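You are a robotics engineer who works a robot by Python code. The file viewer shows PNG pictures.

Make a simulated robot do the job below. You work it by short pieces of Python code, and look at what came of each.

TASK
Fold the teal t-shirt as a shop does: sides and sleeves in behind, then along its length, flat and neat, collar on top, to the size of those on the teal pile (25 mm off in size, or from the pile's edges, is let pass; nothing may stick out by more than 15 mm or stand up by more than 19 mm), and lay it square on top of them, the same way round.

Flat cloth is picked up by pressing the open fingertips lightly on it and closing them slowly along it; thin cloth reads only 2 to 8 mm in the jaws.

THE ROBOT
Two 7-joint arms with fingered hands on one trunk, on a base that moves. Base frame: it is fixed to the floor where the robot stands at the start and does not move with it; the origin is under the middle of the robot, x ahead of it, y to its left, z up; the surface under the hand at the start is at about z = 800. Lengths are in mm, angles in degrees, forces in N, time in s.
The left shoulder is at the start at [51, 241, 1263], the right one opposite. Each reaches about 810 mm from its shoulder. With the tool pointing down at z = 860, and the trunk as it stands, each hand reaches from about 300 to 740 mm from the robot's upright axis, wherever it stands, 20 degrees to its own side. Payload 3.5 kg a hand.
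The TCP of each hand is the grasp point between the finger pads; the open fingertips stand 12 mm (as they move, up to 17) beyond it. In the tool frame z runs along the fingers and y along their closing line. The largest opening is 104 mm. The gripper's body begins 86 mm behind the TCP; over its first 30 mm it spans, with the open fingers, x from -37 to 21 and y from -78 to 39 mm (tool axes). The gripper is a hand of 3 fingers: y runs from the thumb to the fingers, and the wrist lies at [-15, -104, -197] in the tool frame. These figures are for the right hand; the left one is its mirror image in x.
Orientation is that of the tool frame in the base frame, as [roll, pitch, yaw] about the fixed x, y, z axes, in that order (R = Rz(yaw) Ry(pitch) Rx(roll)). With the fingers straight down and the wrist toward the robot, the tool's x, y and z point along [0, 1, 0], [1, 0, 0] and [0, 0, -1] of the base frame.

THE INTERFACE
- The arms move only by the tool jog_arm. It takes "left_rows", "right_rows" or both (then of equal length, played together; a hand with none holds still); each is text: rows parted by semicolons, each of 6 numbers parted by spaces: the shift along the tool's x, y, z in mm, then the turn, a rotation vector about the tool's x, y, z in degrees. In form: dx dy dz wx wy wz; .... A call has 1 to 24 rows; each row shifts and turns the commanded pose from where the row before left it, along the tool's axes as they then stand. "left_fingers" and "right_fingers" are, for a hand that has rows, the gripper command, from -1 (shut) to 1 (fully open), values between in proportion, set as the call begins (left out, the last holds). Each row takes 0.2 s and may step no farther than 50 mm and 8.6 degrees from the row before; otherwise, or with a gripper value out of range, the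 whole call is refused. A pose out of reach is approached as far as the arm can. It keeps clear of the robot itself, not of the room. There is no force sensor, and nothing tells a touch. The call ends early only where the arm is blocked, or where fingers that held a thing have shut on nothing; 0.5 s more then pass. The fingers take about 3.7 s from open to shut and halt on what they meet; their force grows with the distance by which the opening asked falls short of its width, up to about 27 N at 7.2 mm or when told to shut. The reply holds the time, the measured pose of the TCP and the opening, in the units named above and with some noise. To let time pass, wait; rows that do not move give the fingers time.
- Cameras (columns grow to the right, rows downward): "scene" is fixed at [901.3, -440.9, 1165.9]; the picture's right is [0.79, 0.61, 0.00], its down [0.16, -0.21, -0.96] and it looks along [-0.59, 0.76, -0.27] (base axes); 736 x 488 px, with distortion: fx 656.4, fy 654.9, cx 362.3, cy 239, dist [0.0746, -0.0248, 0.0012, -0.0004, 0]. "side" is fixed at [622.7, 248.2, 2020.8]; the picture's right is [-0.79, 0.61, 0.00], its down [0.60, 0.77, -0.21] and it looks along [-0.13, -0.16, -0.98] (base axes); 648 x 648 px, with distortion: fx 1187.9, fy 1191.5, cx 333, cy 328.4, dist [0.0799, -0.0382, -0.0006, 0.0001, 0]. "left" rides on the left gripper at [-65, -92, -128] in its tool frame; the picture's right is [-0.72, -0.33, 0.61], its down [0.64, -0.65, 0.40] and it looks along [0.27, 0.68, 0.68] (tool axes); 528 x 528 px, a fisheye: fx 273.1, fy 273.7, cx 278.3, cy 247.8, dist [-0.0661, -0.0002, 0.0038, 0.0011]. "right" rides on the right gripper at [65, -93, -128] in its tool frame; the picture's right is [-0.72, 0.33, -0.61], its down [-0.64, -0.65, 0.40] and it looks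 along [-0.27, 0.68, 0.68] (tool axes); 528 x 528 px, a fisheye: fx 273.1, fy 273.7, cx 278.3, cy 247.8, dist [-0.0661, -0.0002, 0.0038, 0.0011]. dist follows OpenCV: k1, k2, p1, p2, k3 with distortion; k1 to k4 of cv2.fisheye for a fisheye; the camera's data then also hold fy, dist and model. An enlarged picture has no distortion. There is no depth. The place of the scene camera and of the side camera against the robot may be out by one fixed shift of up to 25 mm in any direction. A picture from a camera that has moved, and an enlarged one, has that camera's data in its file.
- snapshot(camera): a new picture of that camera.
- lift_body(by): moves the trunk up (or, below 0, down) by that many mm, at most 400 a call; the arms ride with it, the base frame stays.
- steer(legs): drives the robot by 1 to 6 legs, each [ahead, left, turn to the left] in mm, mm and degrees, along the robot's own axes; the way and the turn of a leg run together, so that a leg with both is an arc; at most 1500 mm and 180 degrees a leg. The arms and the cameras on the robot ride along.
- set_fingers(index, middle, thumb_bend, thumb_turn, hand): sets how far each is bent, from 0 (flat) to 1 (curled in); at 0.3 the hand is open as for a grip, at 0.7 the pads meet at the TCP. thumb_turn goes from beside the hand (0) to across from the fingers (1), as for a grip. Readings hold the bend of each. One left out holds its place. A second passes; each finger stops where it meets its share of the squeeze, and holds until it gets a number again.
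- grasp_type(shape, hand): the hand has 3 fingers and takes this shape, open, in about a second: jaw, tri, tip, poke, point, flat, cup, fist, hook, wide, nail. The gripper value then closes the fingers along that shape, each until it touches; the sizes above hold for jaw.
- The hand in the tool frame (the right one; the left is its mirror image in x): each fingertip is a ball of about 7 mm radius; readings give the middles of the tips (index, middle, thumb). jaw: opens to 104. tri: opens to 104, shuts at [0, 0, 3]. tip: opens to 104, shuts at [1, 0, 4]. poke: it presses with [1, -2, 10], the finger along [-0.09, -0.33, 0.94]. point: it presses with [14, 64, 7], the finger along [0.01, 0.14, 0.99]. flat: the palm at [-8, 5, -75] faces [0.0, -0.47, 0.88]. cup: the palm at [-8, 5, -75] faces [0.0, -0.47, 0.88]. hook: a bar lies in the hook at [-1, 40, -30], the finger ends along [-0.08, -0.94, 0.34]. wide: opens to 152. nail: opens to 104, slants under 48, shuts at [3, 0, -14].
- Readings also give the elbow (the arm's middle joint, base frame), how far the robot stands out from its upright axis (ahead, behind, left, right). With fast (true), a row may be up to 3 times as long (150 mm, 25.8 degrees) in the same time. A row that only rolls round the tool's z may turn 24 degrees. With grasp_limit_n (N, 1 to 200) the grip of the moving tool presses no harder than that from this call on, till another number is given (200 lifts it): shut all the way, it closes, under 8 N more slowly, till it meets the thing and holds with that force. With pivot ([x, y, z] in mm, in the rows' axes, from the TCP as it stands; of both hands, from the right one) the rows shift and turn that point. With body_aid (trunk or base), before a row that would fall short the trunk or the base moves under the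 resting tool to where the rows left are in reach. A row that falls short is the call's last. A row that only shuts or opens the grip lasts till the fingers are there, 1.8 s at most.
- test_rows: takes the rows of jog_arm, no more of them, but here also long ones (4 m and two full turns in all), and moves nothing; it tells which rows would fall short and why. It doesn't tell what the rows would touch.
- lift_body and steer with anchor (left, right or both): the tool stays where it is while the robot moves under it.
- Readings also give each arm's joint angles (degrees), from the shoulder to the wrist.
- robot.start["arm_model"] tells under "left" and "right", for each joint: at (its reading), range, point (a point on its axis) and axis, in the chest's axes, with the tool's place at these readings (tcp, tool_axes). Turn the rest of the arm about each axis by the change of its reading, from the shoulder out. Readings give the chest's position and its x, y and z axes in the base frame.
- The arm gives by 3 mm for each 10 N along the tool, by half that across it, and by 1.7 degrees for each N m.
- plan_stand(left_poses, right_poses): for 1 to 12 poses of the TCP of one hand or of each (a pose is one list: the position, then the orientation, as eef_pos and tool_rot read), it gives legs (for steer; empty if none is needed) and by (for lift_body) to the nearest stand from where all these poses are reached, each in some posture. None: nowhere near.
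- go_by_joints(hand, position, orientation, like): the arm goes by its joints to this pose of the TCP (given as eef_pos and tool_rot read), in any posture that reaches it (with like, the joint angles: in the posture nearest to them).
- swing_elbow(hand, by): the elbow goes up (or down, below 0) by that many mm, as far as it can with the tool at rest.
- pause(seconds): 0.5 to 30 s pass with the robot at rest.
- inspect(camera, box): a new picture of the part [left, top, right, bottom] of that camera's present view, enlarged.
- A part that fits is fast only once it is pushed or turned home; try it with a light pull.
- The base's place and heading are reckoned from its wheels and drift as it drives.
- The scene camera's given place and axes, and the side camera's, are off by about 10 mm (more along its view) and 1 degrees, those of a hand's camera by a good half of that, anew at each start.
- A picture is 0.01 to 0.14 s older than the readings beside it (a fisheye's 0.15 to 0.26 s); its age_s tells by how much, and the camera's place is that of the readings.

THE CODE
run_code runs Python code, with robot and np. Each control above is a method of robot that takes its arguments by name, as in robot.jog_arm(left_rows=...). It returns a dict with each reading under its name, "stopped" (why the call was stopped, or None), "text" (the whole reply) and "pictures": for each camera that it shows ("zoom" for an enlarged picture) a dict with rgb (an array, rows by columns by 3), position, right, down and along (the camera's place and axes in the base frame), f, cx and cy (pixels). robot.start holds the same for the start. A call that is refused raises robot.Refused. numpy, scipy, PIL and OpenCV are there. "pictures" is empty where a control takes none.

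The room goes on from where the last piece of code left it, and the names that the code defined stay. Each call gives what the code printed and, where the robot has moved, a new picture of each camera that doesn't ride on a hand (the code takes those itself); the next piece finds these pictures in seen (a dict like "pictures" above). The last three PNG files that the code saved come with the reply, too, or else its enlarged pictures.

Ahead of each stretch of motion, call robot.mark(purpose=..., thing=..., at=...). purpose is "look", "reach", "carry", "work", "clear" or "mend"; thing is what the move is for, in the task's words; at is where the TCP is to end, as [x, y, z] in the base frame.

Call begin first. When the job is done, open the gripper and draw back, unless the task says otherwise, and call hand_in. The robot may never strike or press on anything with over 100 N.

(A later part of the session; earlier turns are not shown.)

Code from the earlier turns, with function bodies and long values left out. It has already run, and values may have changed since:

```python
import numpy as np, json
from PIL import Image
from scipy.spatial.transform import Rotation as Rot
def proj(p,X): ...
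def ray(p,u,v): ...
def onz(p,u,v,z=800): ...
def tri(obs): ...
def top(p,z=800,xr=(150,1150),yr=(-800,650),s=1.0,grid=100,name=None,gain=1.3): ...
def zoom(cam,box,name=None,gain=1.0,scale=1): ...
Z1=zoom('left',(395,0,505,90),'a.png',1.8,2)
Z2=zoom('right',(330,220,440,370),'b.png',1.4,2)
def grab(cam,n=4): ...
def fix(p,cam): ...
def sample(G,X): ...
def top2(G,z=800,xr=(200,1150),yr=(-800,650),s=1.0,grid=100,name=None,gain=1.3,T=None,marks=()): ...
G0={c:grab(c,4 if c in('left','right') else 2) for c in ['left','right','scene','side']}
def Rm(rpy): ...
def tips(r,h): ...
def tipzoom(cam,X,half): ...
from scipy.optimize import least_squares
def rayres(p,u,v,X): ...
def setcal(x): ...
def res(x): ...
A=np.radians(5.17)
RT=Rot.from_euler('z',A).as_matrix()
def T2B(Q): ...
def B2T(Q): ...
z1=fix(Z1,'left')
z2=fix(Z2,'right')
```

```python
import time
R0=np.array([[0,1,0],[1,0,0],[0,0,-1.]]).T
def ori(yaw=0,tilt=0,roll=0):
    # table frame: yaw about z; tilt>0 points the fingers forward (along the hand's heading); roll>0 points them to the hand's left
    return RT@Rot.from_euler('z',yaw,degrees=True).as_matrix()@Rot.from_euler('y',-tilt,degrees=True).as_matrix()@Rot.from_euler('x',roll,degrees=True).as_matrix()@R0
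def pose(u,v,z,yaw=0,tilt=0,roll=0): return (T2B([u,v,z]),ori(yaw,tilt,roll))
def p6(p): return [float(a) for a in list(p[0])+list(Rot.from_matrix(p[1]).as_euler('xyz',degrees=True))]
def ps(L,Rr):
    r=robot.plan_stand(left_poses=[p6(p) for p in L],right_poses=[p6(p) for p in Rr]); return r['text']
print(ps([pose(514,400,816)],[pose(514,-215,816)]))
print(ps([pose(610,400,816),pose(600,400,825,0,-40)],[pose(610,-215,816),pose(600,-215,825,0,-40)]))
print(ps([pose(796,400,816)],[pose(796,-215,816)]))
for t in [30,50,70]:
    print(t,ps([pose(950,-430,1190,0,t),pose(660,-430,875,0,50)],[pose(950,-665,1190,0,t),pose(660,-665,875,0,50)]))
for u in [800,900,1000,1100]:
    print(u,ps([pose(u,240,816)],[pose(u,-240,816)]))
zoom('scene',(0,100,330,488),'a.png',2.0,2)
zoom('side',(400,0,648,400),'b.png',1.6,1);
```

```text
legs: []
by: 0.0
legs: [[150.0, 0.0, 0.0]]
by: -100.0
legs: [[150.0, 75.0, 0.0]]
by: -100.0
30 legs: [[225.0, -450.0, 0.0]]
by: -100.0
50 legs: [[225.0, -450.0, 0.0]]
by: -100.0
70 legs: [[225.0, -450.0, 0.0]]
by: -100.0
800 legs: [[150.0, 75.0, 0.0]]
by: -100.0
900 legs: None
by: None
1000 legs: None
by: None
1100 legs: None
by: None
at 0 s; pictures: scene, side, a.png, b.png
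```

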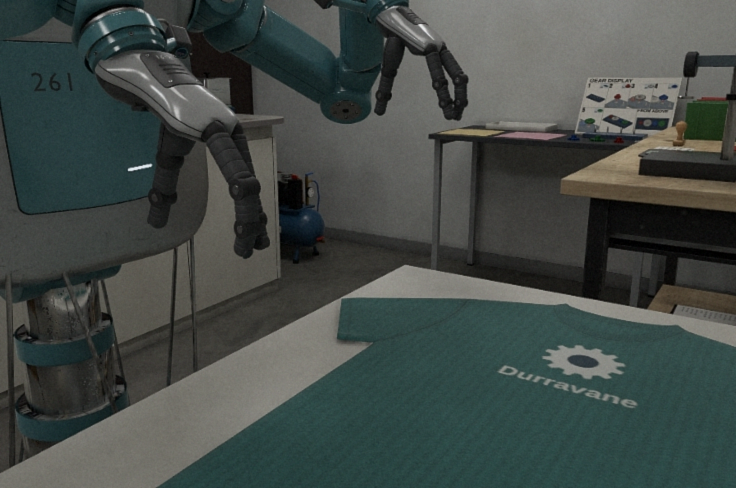

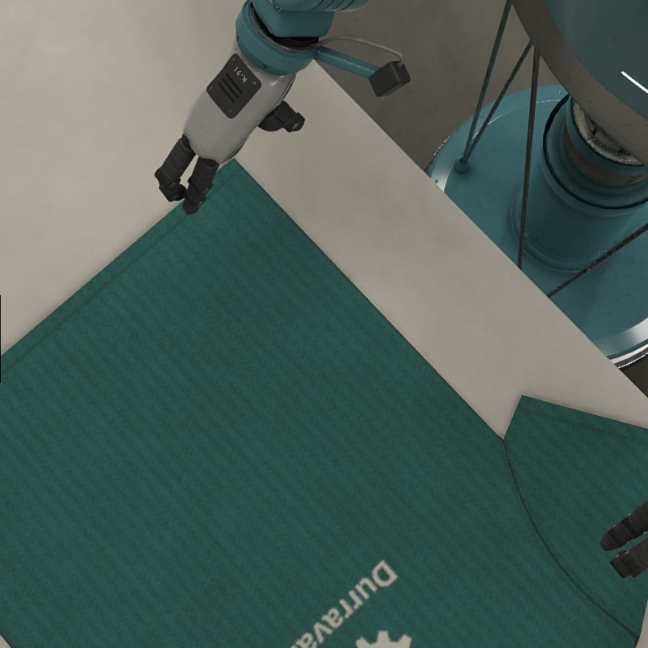

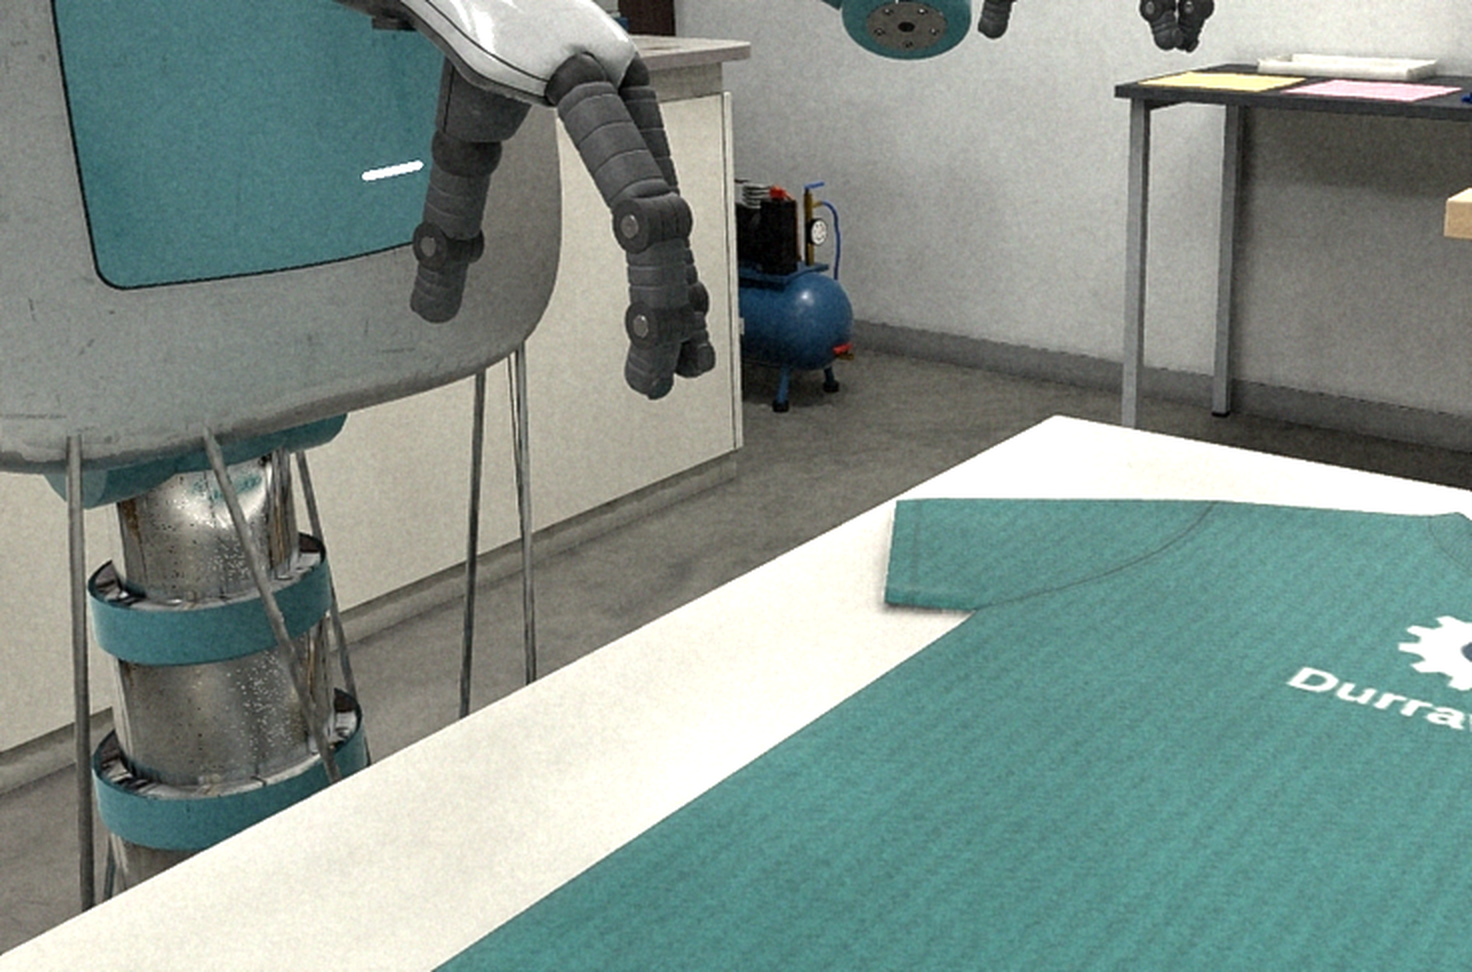

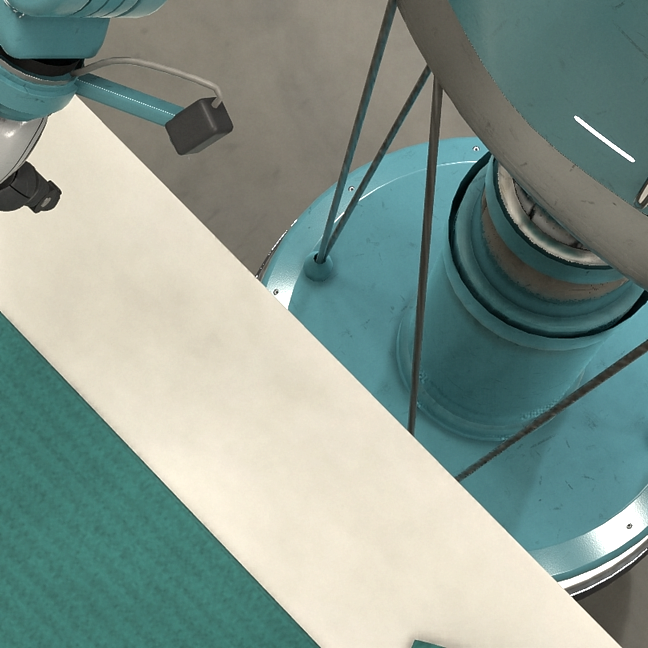

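```python
za=fix(zoom('scene',(0,100,330,488)),'scene'); zb=fix(zoom('side',(400,0,648,400)),'side')
print('strip',tri([(za,365/2,177/2),(zb,575,117)]),tri([(za,420/2,165/2),(zb,634,160)]))
def line3(p1,a1,b1,p2,a2,b2,zs):
    n1=np.cross(ray(p1,*a1),ray(p1,*b1)); n2=np.cross(ray(p2,*a2),ray(p2,*b2))
    return [np.linalg.solve(np.array([n1,n2,[0,0,1]]),[n1@p1['position'],n2@p2['position'],z]).round() for z in zs]
print('rod',line3(za,(104,214),(167.5,390),zb,(437,78),(413,435),[300,700,800,900]))
for x in [60,80,100]:
    w=ray(za,130,212); o=za['position']; print('torso bottom',o+w*(x-o[0])/w[0])
# workbench on the left
sc=fix(G0['scene']['base'],'scene'); lf=fix(G0['left']['base'],'left')
for z in [850,900,950]: print('bench',z,B2T(onz(sc,562,182,z)).round(),B2T(onz(sc,736,186,z)).round(),B2T(onz(lf,305/2,930/2,z)).round(),B2T(onz(lf,258/2,770/2,z)).round())
AM=robot.start['arm_model']
def fk(h,q):
    m=AM[h]; R=np.eye(3); t=np.zeros(3); pts=[]
    for i in range(7):
        ax=np.array(m['axis'][i]); ax/=np.linalg.norm(ax); p=np.array(m['point'][i]); pts.append(R@p+t)
        Ri=Rot.from_rotvec(ax*np.radians(q[i]-m['at'][i])).as_matrix()
        t=t+R@(p-Ri@p); R=R@Ri
    return R@np.array(m['tcp'])+t, R@np.array(m['tool_axes']).T, np.array(pts)
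def ik(h,p,chest,q0=None,tries=1,marg=3):
    c,C=chest; P_=C.T@(p[0]-c); Rr=C.T@p[1]; m=AM[h]; lo,hi=np.array(m['range']).T; lo=lo+marg; hi=hi-marg
    best=None; rng=np.random.default_rng(0)
    for k in range(tries):
        qs=np.clip(np.array(m['at'] if q0 is None else q0,float),lo+.1,hi-.1) if k==0 else rng.uniform(lo,hi)
        def f(q):
            a,b,_=fk(h,q); return np.r_[a-P_,Rot.from_matrix(b@Rr.T).as_rotvec()*300,(q-qs)*0.01]
        s=least_squares(f,qs,bounds=(lo,hi),max_nfev=60); e=np.linalg.norm(s.fun[:6])
        if best is None or e<best[0]: best=(e,s.x)
        if e<0.5: break
    return best
def chest_at(u,v,hd,dz=0,bow=4.9):
    Rz=RT@Rot.from_euler('z',hd,degrees=True).as_matrix()
    return (T2B([u,v,0])+Rz@np.array([30.7,0,1264.4+dz]),Rz@Rot.from_euler('y',bow,degrees=True).as_matrix())
for h in ['left','right']:
    _,_,pts=fk(h,AM[h]['at']); print(h,np.linalg.norm(pts[3]-pts[1]),np.linalg.norm(pts[5]-pts[3]))
for (bu,dz) in [(0,0),(60,0),(60,-60),(100,-60),(100,0)]:
    ch=chest_at(bu,92,0,dz); out=[]
    for (u,z,t) in [(514,816,0),(600,1060,0),(350,825,45),(610,816,0),(380,1060,0),(590,825,-30),(590,825,-45)]:
        e,q=ik('left',pose(u,400,z,0,t),ch,tries=3); out.append(round(e))
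    print(bu,dz,out)
```

```text
strip (array([ 144.41856201,   31.05826217, 1034.4481805 ]), [1.4089581060627694, 1.408958106062868]) (array([ 135.42530878,   69.51150093, 1034.91074254]), [1.3033718103824274, 1.3033718103824041])
rod [array([156.,  70., 300.]), array([148., -14., 700.]), array([146., -35., 800.]), array([144., -56., 900.])]
torso bottom [ 60.           9.82704222 894.08164679]
torso bottom [ 80.          -1.14578572 900.7439174 ]
torso bottom [100.         -12.11861367 907.406188  ]
bench 850 [ 337. 1265.  850.] [ 728. 1438.  850.] [ 426. 1101.  850.] [ 763. 1145.  850.]
bench 900 [415. 983. 900.] [ 744. 1128.  900.] [409. 991. 900.] [ 703. 1029.  900.]
bench 950 [494. 701. 950.] [761. 819. 950.] [392. 881. 950.] [642. 913. 950.]
left 302.9989438925489 279.8432597008547
right 302.94035716622506 279.87436467100736
0 0 [0, 0, 0, 0, 8, 9, 54]
60 0 [0, 0, 0, 0, 53, 0, 10]
60 -60 [0, 0, 0, 0, 45, 0, 0]
100 -60 [0, 0, 0, 0, 72, 0, 0]
100 0 [0, 0, 0, 0, 80, 0, 0]
at 0 s; pictures: 081_zoom.png, 082_zoom.png
```

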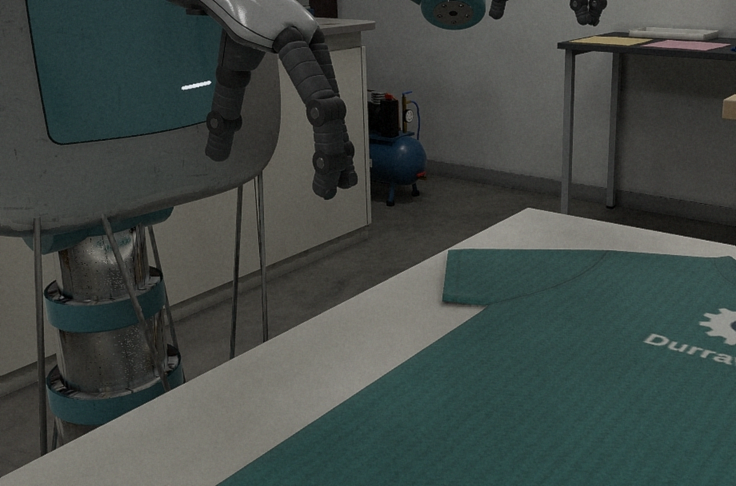

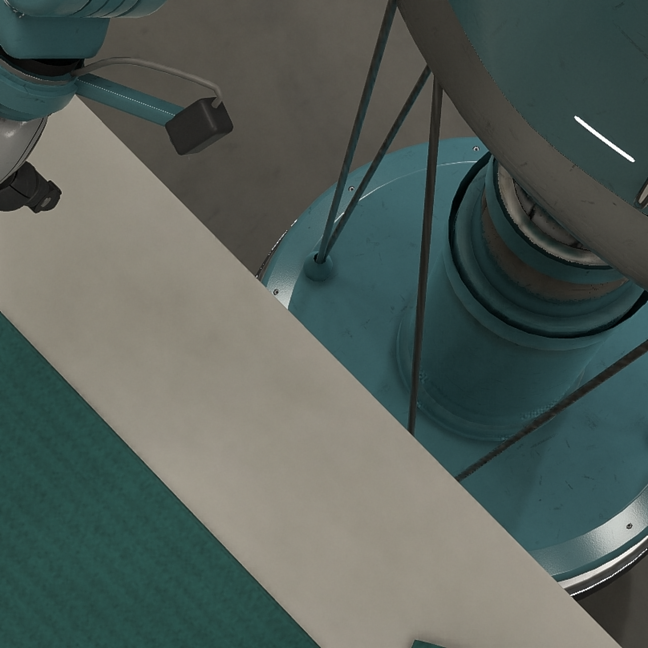

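```python
robot.mark(purpose='reach',thing='teal t-shirt, near side fold line',at=[float(a) for a in T2B([514,400,816])])
def show(r):
    global LAST; LAST=r
    for h in ['left','right']:
        print(h,'T',B2T(r[h+'_eef_pos']).round(1),'rot',r[h+'_tool_rot'],'w',r[h+'_gripper_width'],'q',r[h+'_joint angles'],'elb',B2T(r[h+'_elbow']).round(),'tips',r[h+'_fingertips'])
    print('stopped',r['stopped'],'t',r['clock'],'base',r['robot x, y, heading'],'chest',B2T(r['chest position']).round(),'bow',round(np.degrees(np.arcsin(-r['chest axes'][0][2])),1),r['trunk travel left (down, up)'])
r=robot.steer(legs=[[25,93,5.17]]); show(r)
r=robot.lift_body(by=-60); show(r); print(r['text'][-300:])
```

```text
left T [ 399.5  425.8 1100.9] rot [-179.9, 0.0, 95.0] w 103.7 q [17.6, 57.6, 12.5, 142.3, 60.0, -104.1, 38.0] elb [ 144.  591. 1116.] tips [[-5.1, 58.1, 2.5], [11.7, 59.0, 4.2], [0.0, -58.8, 2.3]]
right T [ 488.   -18.3 1035.7] rot [-179.9, 0.0, 95.0] w 103.7 q [72.7, 35.0, -71.6, 123.2, 40.4, -97.5, 76.4] elb [ 325. -300. 1172.] tips [[6.7, 58.2, 3.0], [-10.7, 58.7, 3.4], [-0.2, -58.8, 1.3]]
stopped None t 1.6 base [20.8, 94.4, 4.9] chest [  60.   92. 1264.] bow 4.9 [-358.0, 396.0]
left T [ 402.8  426.9 1036.4] rot [-178.9, -0.2, 95.0] w 103.7 q [12.8, 65.8, 15.4, 143.9, 64.0, -97.1, 42.6] elb [ 136.  612. 1088.] tips [[-5.1, 58.1, 2.5], [11.7, 59.0, 4.2], [0.0, -58.8, 2.3]]
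right T [487.7 -17.2 976.2] rot [-180.0, 0.0, 95.1] w 103.7 q [54.8, 25.7, -49.7, 126.6, 26.5, -111.1, 60.2] elb [ 314. -259. 1025.] tips [[6.7, 58.2, 3.0], [-10.7, 58.7, 3.4], [-0.2, -58.8, 1.3]]
stopped None t 3.0 base [20.8, 94.7, 4.9] chest [  75.   93. 1204.] bow 7.4 [-298.0, 456.0]
11.1, 60.2]
right_elbow: [336.0, -230.0, 1024.9]
trunk travel left (down, up): [-298.0, 456.0]
robot x, y, heading: [20.8, 94.7, 4.9]
stands out: [540.0, 240.0, 600.0, 420.0]
chest position: [66.6, 99.7, 1204.5]
chest axes: [[0.9881, 0.0855, -0.1281], [-0.0862, 0.9963, 0.0], [0.1276, 0.011, 0.9918]]
at 3 s; pictures: scene, side
```

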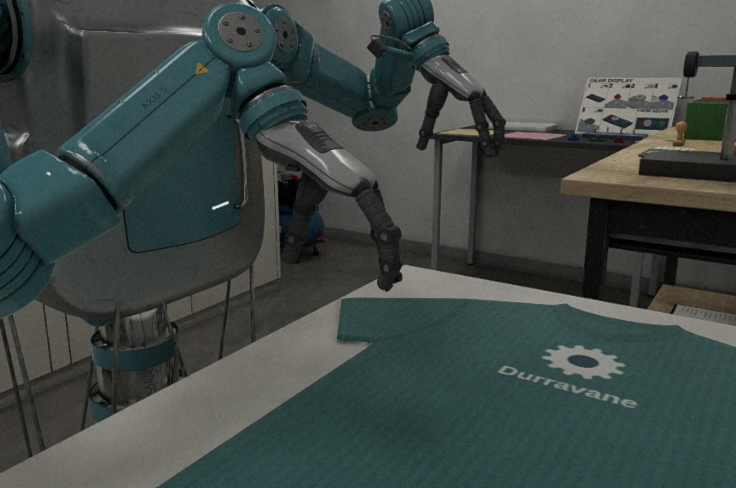

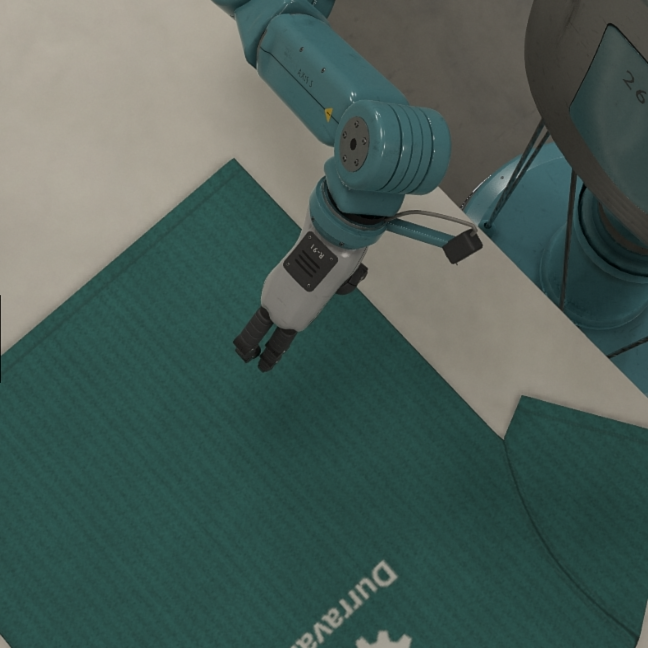

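```python
from scipy.spatial.transform import Slerp
HS=['left','right']
def meas(h,r=None):
    r=r or LAST; return (np.array(r[h+'_eef_pos'],float),Rm(r[h+'_tool_rot']))
CMD={h:meas(h) for h in HS}
def sync():
    for h in HS: CMD[h]=meas(h)
def mkrows(start,poses):
    out=[]; p,R=start
    for q,Q in poses:
        d=R.T@(q-p); w=Rot.from_matrix(R.T@Q).as_rotvec(degrees=True)
        out.append(' '.join('%.3f'%a for a in list(d)+list(w))); p,R=q,Q
    return '; '.join(out)
def lerp(a,b,n,ease=False):
    s=np.arange(1,n+1)/n
    if ease: s=0.5*s+0.5*(3*s*s-2*s**3)
    sl=Slerp([0,1],Rot.from_matrix([a[1],b[1]]))
    return [(a[0]+(b[0]-a[0])*t,sl(min(t,1)).as_matrix()) for t in s]
def gv(w): return float(np.clip(w/52-1,-1,1))
def run(L=None,R=None,wl=None,wr=None,quiet=False,**kw):
    n=len(L if L is not None else R); i=0
    while i<n:
        a={}
        for h,Q,w in [('left',L,wl),('right',R,wr)]:
            if Q is not None:
                a[h+'_rows']=mkrows(CMD[h],Q[i:i+24])
                if w is not None and i==0: a[h+'_fingers']=gv(w)
        r=robot.jog_arm(**a,**kw)
        for h,Q in [('left',L),('right',R)]:
            if Q is not None: CMD[h]=Q[i:i+24][-1]
        globals()['LAST']=r
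        if r['stopped']: print('STOP',r['stopped']); show(r); return r
        i+=24
    if not quiet: show(r)
    return r
def test(L=None,R=None):
    a={}
    for h,Q in [('left',L),('right',R)]:
        if Q is not None: a[h+'_rows']=mkrows(CMD[h],Q)
    print(robot.test_rows(**a)['text'])
def hand_pics(name='a.png',gain=1.5,box=None):
    out=Image.new('RGB',(1056*3//2,528*3//2)); ps_={}
    for k,h in enumerate(HS):
        if box is None: p=robot.snapshot(camera=h)['pictures'][h]
        else:
            b=list(box) if h=='left' else [556-box[2],box[1],556-box[0],box[3]]
            b=[int(np.clip(x,0,528)) for x in b]
            p=robot.inspect(camera=h,box=b)['pictures']['zoom']
        ps_[h]=p; out.paste(Image.fromarray(np.clip(p['rgb']*gain,0,255).astype(np.uint8)).resize((792,792),Image.LANCZOS),(792*k,0))
    out.save(name); return ps_
L=lerp(CMD['left'],pose(514,400,850),10,True); R=lerp(CMD['right'],pose(514,-213,850),10,True)
test(L,R)
r=run(L,R,wl=60,wr=60)
G1={h:grab(h,3) for h in HS}
top2(G1['left'],z=806,xr=(300,800),yr=(100,560),s=2,grid=50,T=T2B,name='a.png')
top2(G1['right'],z=806,xr=(300,1000),yr=(-750,50),s=1.4,grid=50,T=T2B,name='b.png')
hand_pics('c.png');
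```

```text
every row is in reach
left fingertips at the last pose, as now bent (base frame): [[535.0, 443.0, 846.0], [534.0, 460.0, 845.0], [418.0, 438.0, 847.0]]
right fingertips at the last pose, as now bent (base frame): [[588.0, -155.0, 847.0], [591.0, -172.0, 846.0], [472.0, -172.0, 848.0]]
left T [514.5 398.7 849.6] rot [-179.8, 0.2, 95.0] w 59.5 q [19.2, 46.2, -19.9, 115.1, 29.7, -72.8, 33.0] elb [168. 544. 997.] tips [[-6.0, 37.3, 3.7], [10.7, 37.2, 3.7], [0.3, -38.5, 2.5]]
right T [ 513.8 -213.4  850. ] rot [-179.9, 0.0, 95.1] w 59.5 q [30.7, 57.9, -39.0, 115.0, 32.9, -65.4, 46.5] elb [ 183. -393. 1050.] tips [[5.8, 37.0, 4.0], [-11.0, 37.3, 4.4], [0.2, -38.4, 2.4]]
stopped None t 5.4 base [20.9, 94.7, 4.9] chest [  76.   93. 1205.] bow 7.3 [-298.0, 456.0]
at 5 s; pictures: scene, side, a.png, b.png, c.png
```

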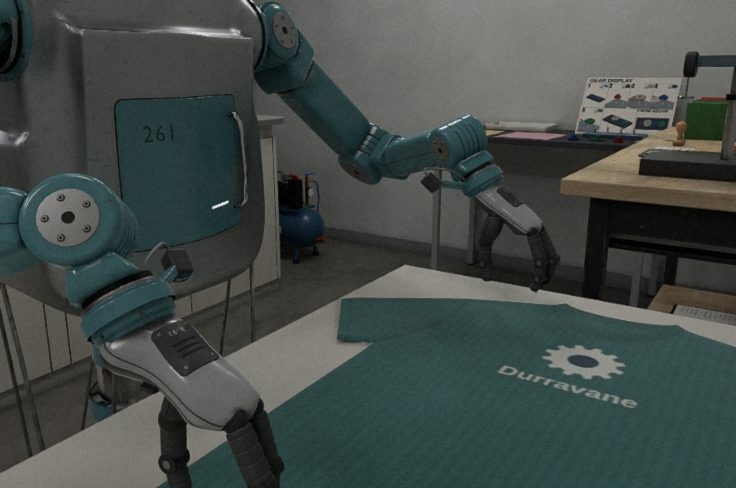

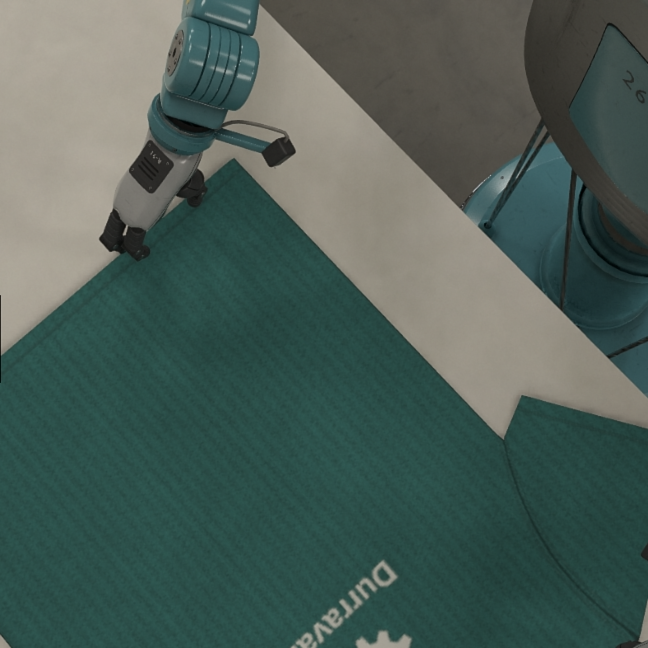

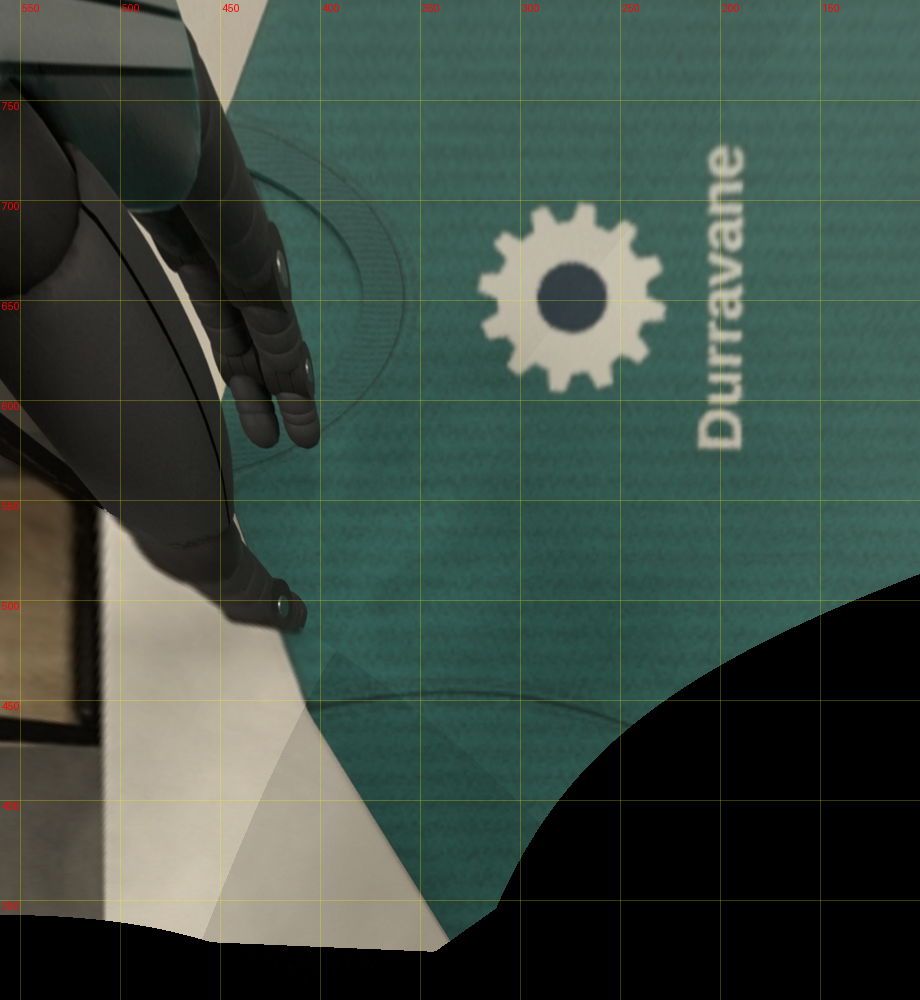

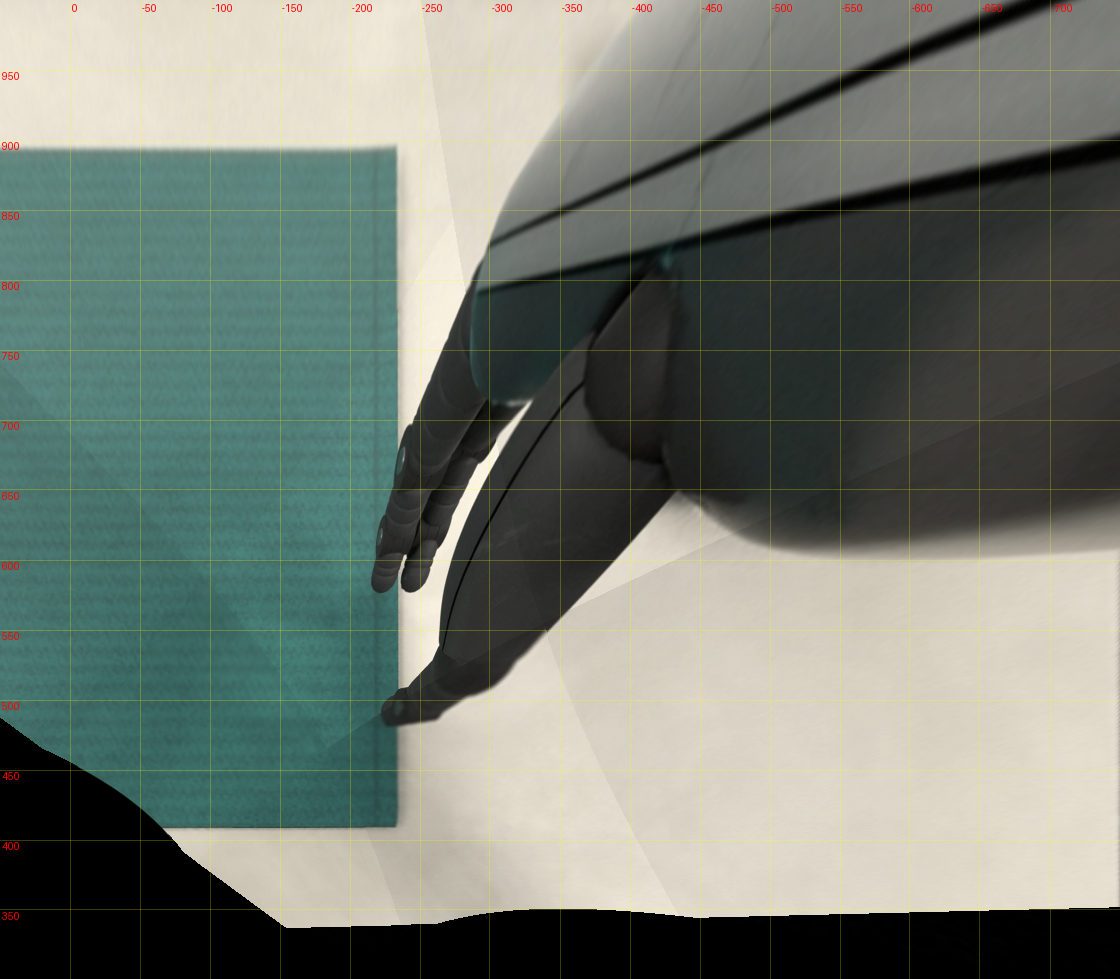

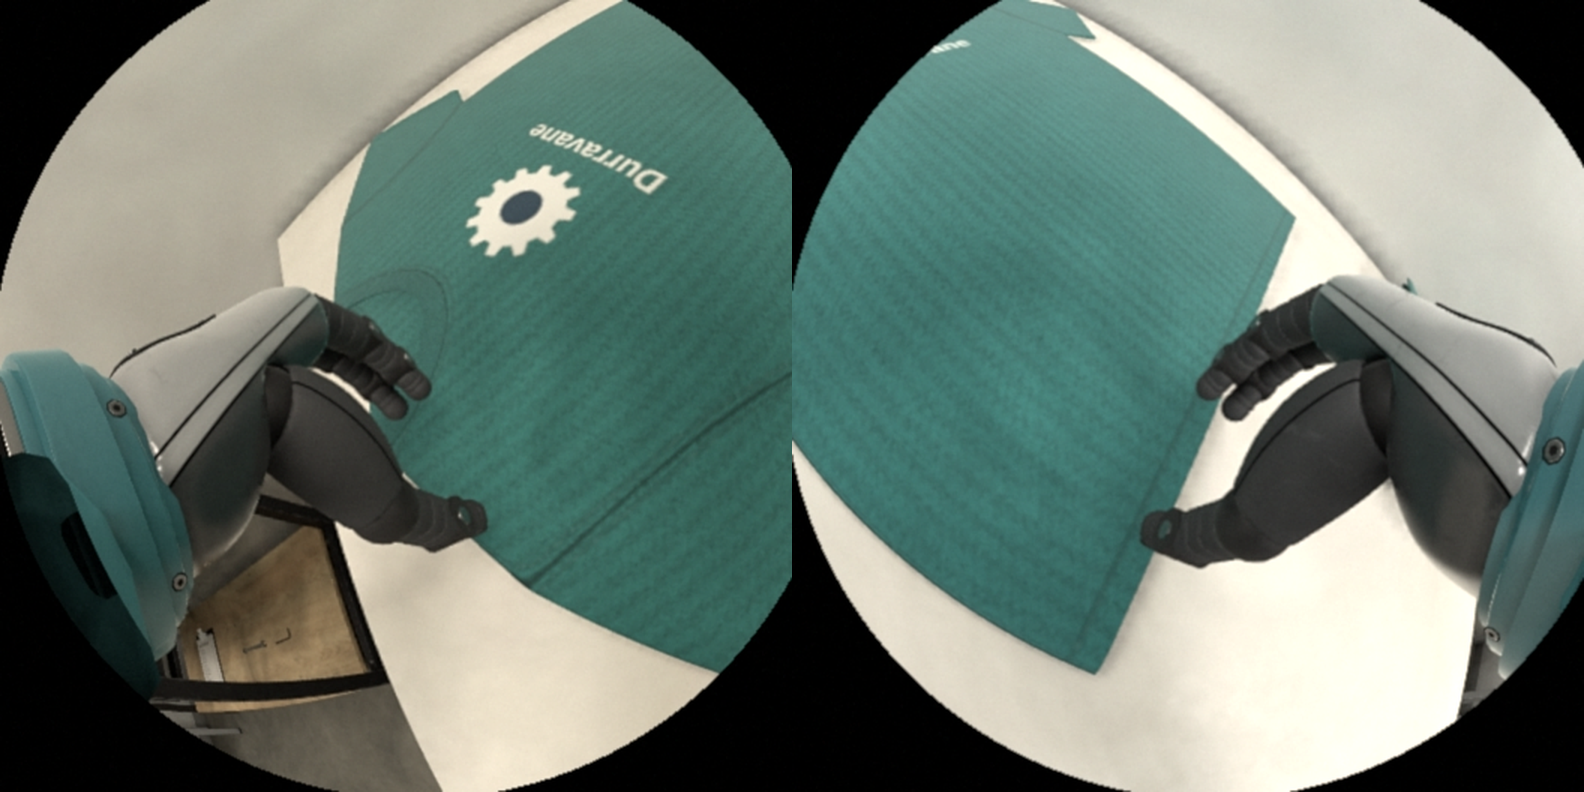

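```python
def seq(start,*segs):
    out=[]; a=start
    for s in segs:
        out+=lerp(a,s[0],s[1],len(s)>2); a=s[0]
    return out
L=seq(CMD['left'],(pose(514,401,820,0,1),2),(pose(514,401,811,0,1),3)); R=seq(CMD['right'],(pose(514,-213,820,0,1),2),(pose(514,-213,811,0,1),3))
r=run(L,R)
hand_pics('c.png',1.6,(200,190,400,400));
```

```text
left T [514.5 400.2 812.7] rot [179.0, 0.1, 95.0] w 59.5 q [15.7, 44.4, -21.0, 111.1, 25.4, -65.8, 32.6] elb [156. 537. 986.] tips [[-6.0, 37.3, 3.7], [10.7, 37.2, 3.7], [0.3, -38.5, 2.5]]
right T [ 514.7 -213.3  813.4] rot [178.9, -0.1, 95.0] w 59.8 q [27.1, 55.6, -40.1, 110.9, 27.4, -59.6, 47.3] elb [ 177. -386. 1035.] tips [[5.8, 37.0, 4.0], [-11.0, 37.3, 4.4], [0.2, -38.4, 2.4]]
stopped None t 6.6 base [20.9, 94.7, 4.9] chest [  75.   93. 1205.] bow 7.3 [-298.0, 456.0]
at 7 s; pictures: scene, side, c.png
```

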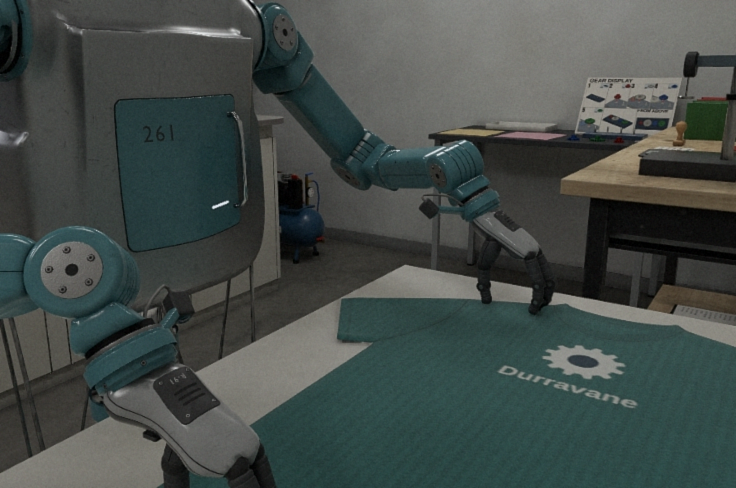

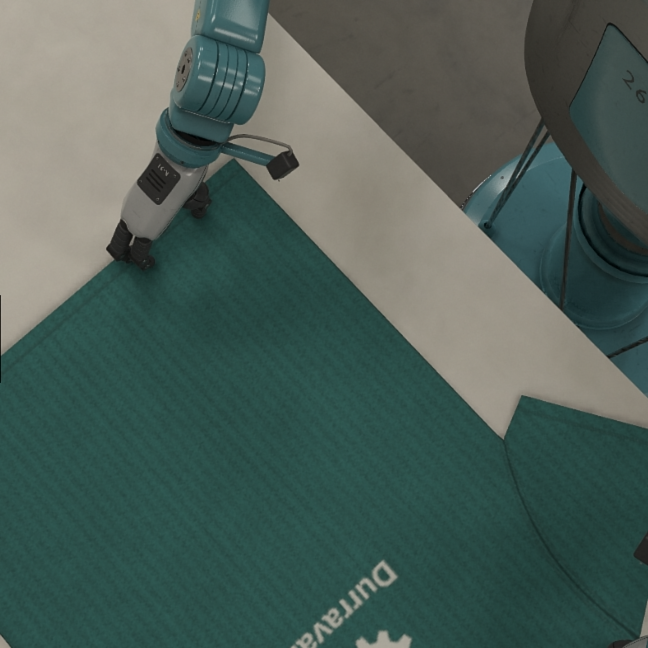

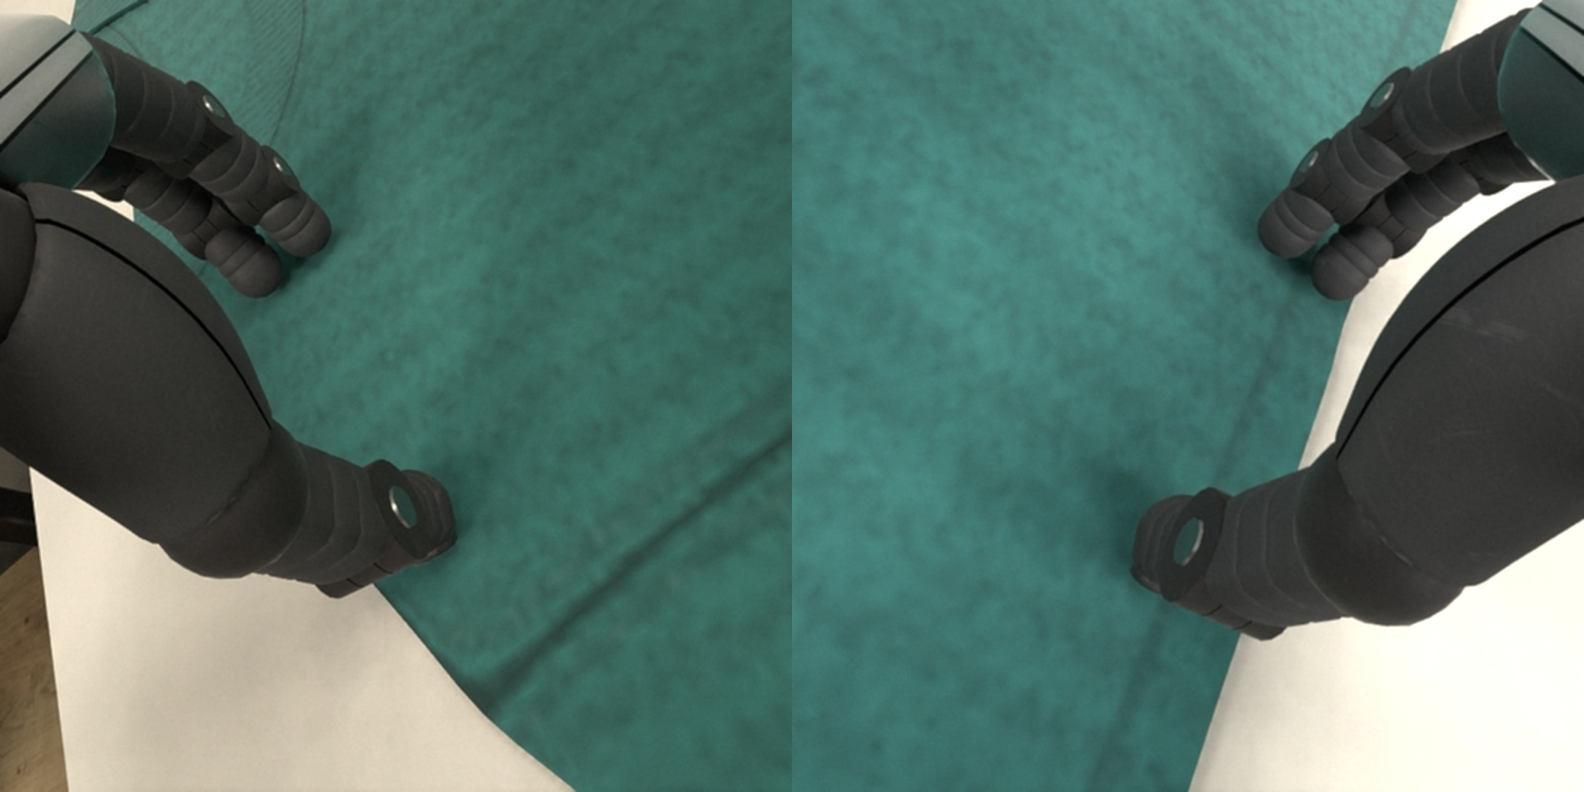

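```python
L=seq(CMD['left'],(pose(514,401,810,0,1),2),(pose(514,401,810,0,1),11)); R=seq(CMD['right'],(pose(514,-213,810,0,1),2),(pose(514,-213,810,0,1),11))
r=run(L,R,wl=0,wr=0)
hand_pics('c.png',1.6,(200,190,400,400));
zoom('scene',(440,240,600,350),'a.png',2.0,1); zoom('side',(80,130,280,330),'b.png',1.6,1);
```

```text
left T [515.1 399.5 813.1] rot [178.9, 0.1, 95.0] w 0.0 q [15.8, 44.3, -21.0, 111.1, 25.3, -65.7, 32.6] elb [156. 537. 986.] tips [[-6.3, 2.0, 4.0], [11.5, 3.2, 4.3], [-0.2, -12.5, 4.4]]
right T [ 514.7 -213.8  814. ] rot [178.8, -0.1, 95.0] w 0.0 q [27.1, 55.6, -40.1, 110.9, 27.5, -59.6, 47.3] elb [ 177. -386. 1035.] tips [[6.2, 0.0, 2.6], [-11.0, 2.7, 4.3], [0.1, -14.0, 3.7]]
stopped None t 12.0 base [20.9, 94.7, 4.9] chest [  75.   93. 1205.] bow 7.3 [-298.0, 456.0]
at 12 s; pictures: scene, side, c.png, a.png, b.png
```

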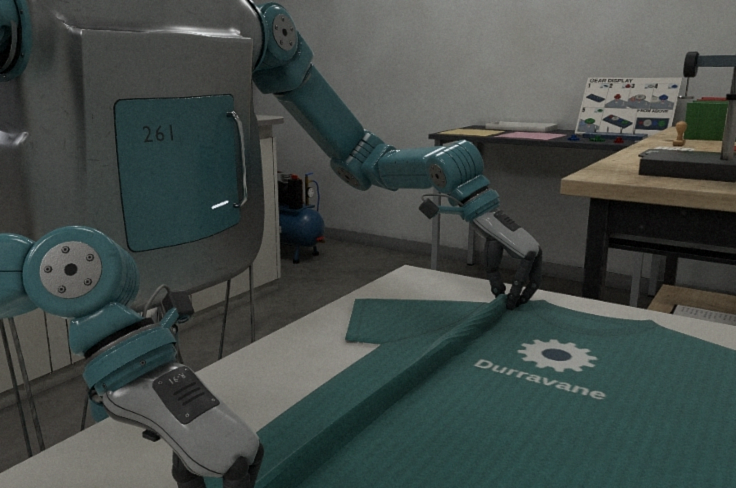

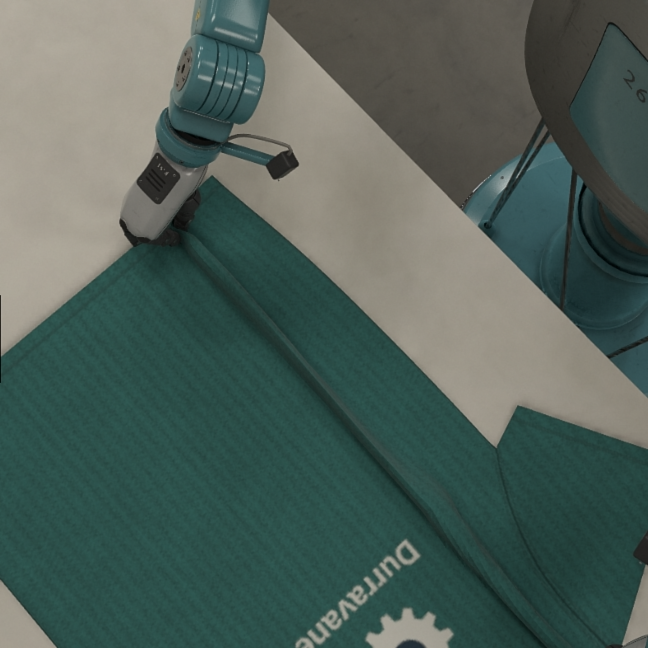

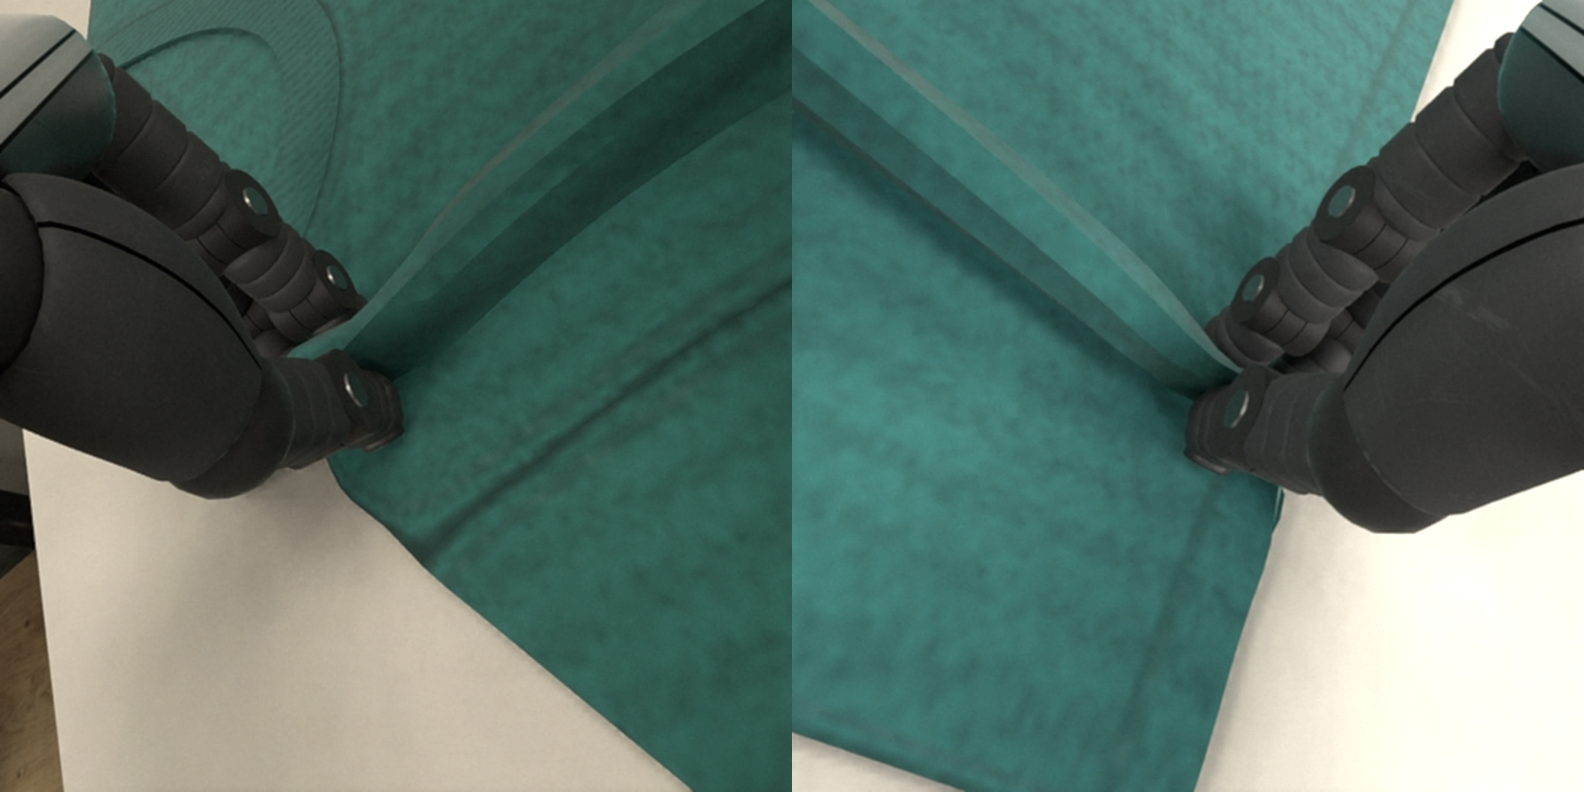

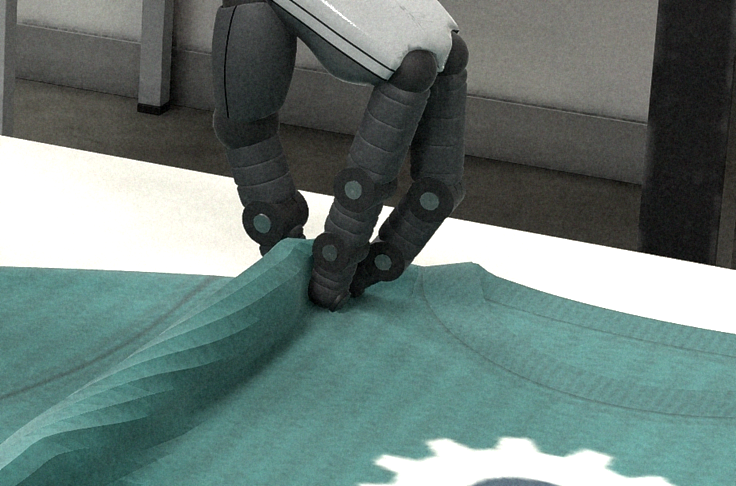

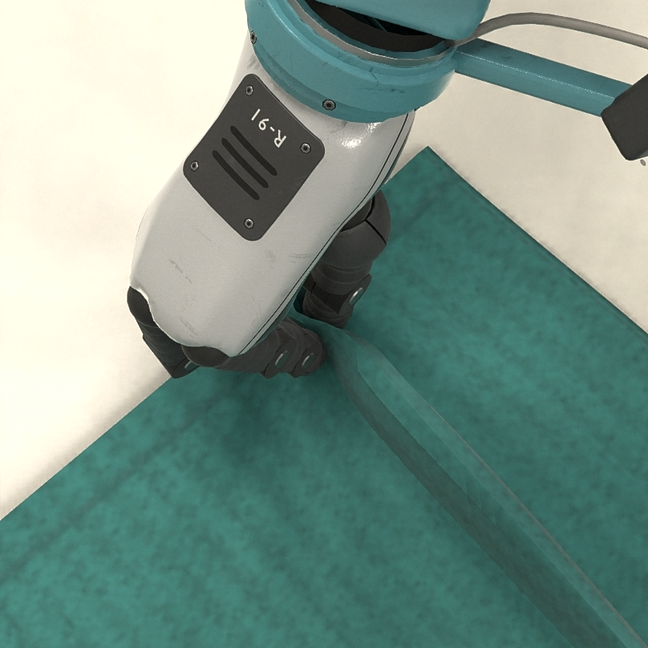

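```python
robot.mark(purpose='work',thing='teal t-shirt: fold the near side and sleeve in behind',at=[float(a) for a in T2B([360,401,822])])
vl,vr=402,-214
def both(pts,vl_,vr_):
    L=seq(CMD['left'],*[(pose(u,vl_,z,0,t),n) for u,z,t,n in pts]); R=seq(CMD['right'],*[(pose(u,vr_,z,0,t),n) for u,z,t,n in pts]); return L,R
L,R=both([(516,825,1,2),(550,920,5,6)],vl,vr)
r=run(L,R)
hand_pics('c.png',1.6);
zoom('scene',(300,170,640,400),'a.png',2.0,2); zoom('side',(40,100,340,400),'b.png',1.6,1);
```

```text
left T [549.9 401.5 919.5] rot [175.0, 0.0, 95.1] w 0.0 q [28.1, 46.1, -18.2, 116.3, 32.4, -77.8, 31.7] elb [ 199.  544. 1011.] tips [[-6.3, 2.0, 4.0], [9.9, 2.3, 4.5], [-0.2, -12.5, 4.4]]
right T [ 549.5 -214.6  920. ] rot [175.0, 0.2, 95.1] w 0.0 q [38.2, 57.0, -35.4, 116.0, 36.4, -70.4, 43.5] elb [ 206. -392. 1062.] tips [[6.2, 0.0, 2.6], [-11.0, 2.7, 4.3], [0.1, -14.0, 3.7]]
stopped None t 14.1 base [20.9, 94.7, 4.9] chest [  76.   93. 1205.] bow 7.3 [-298.0, 456.0]
at 15 s; pictures: scene, side, c.png, a.png, b.png
```

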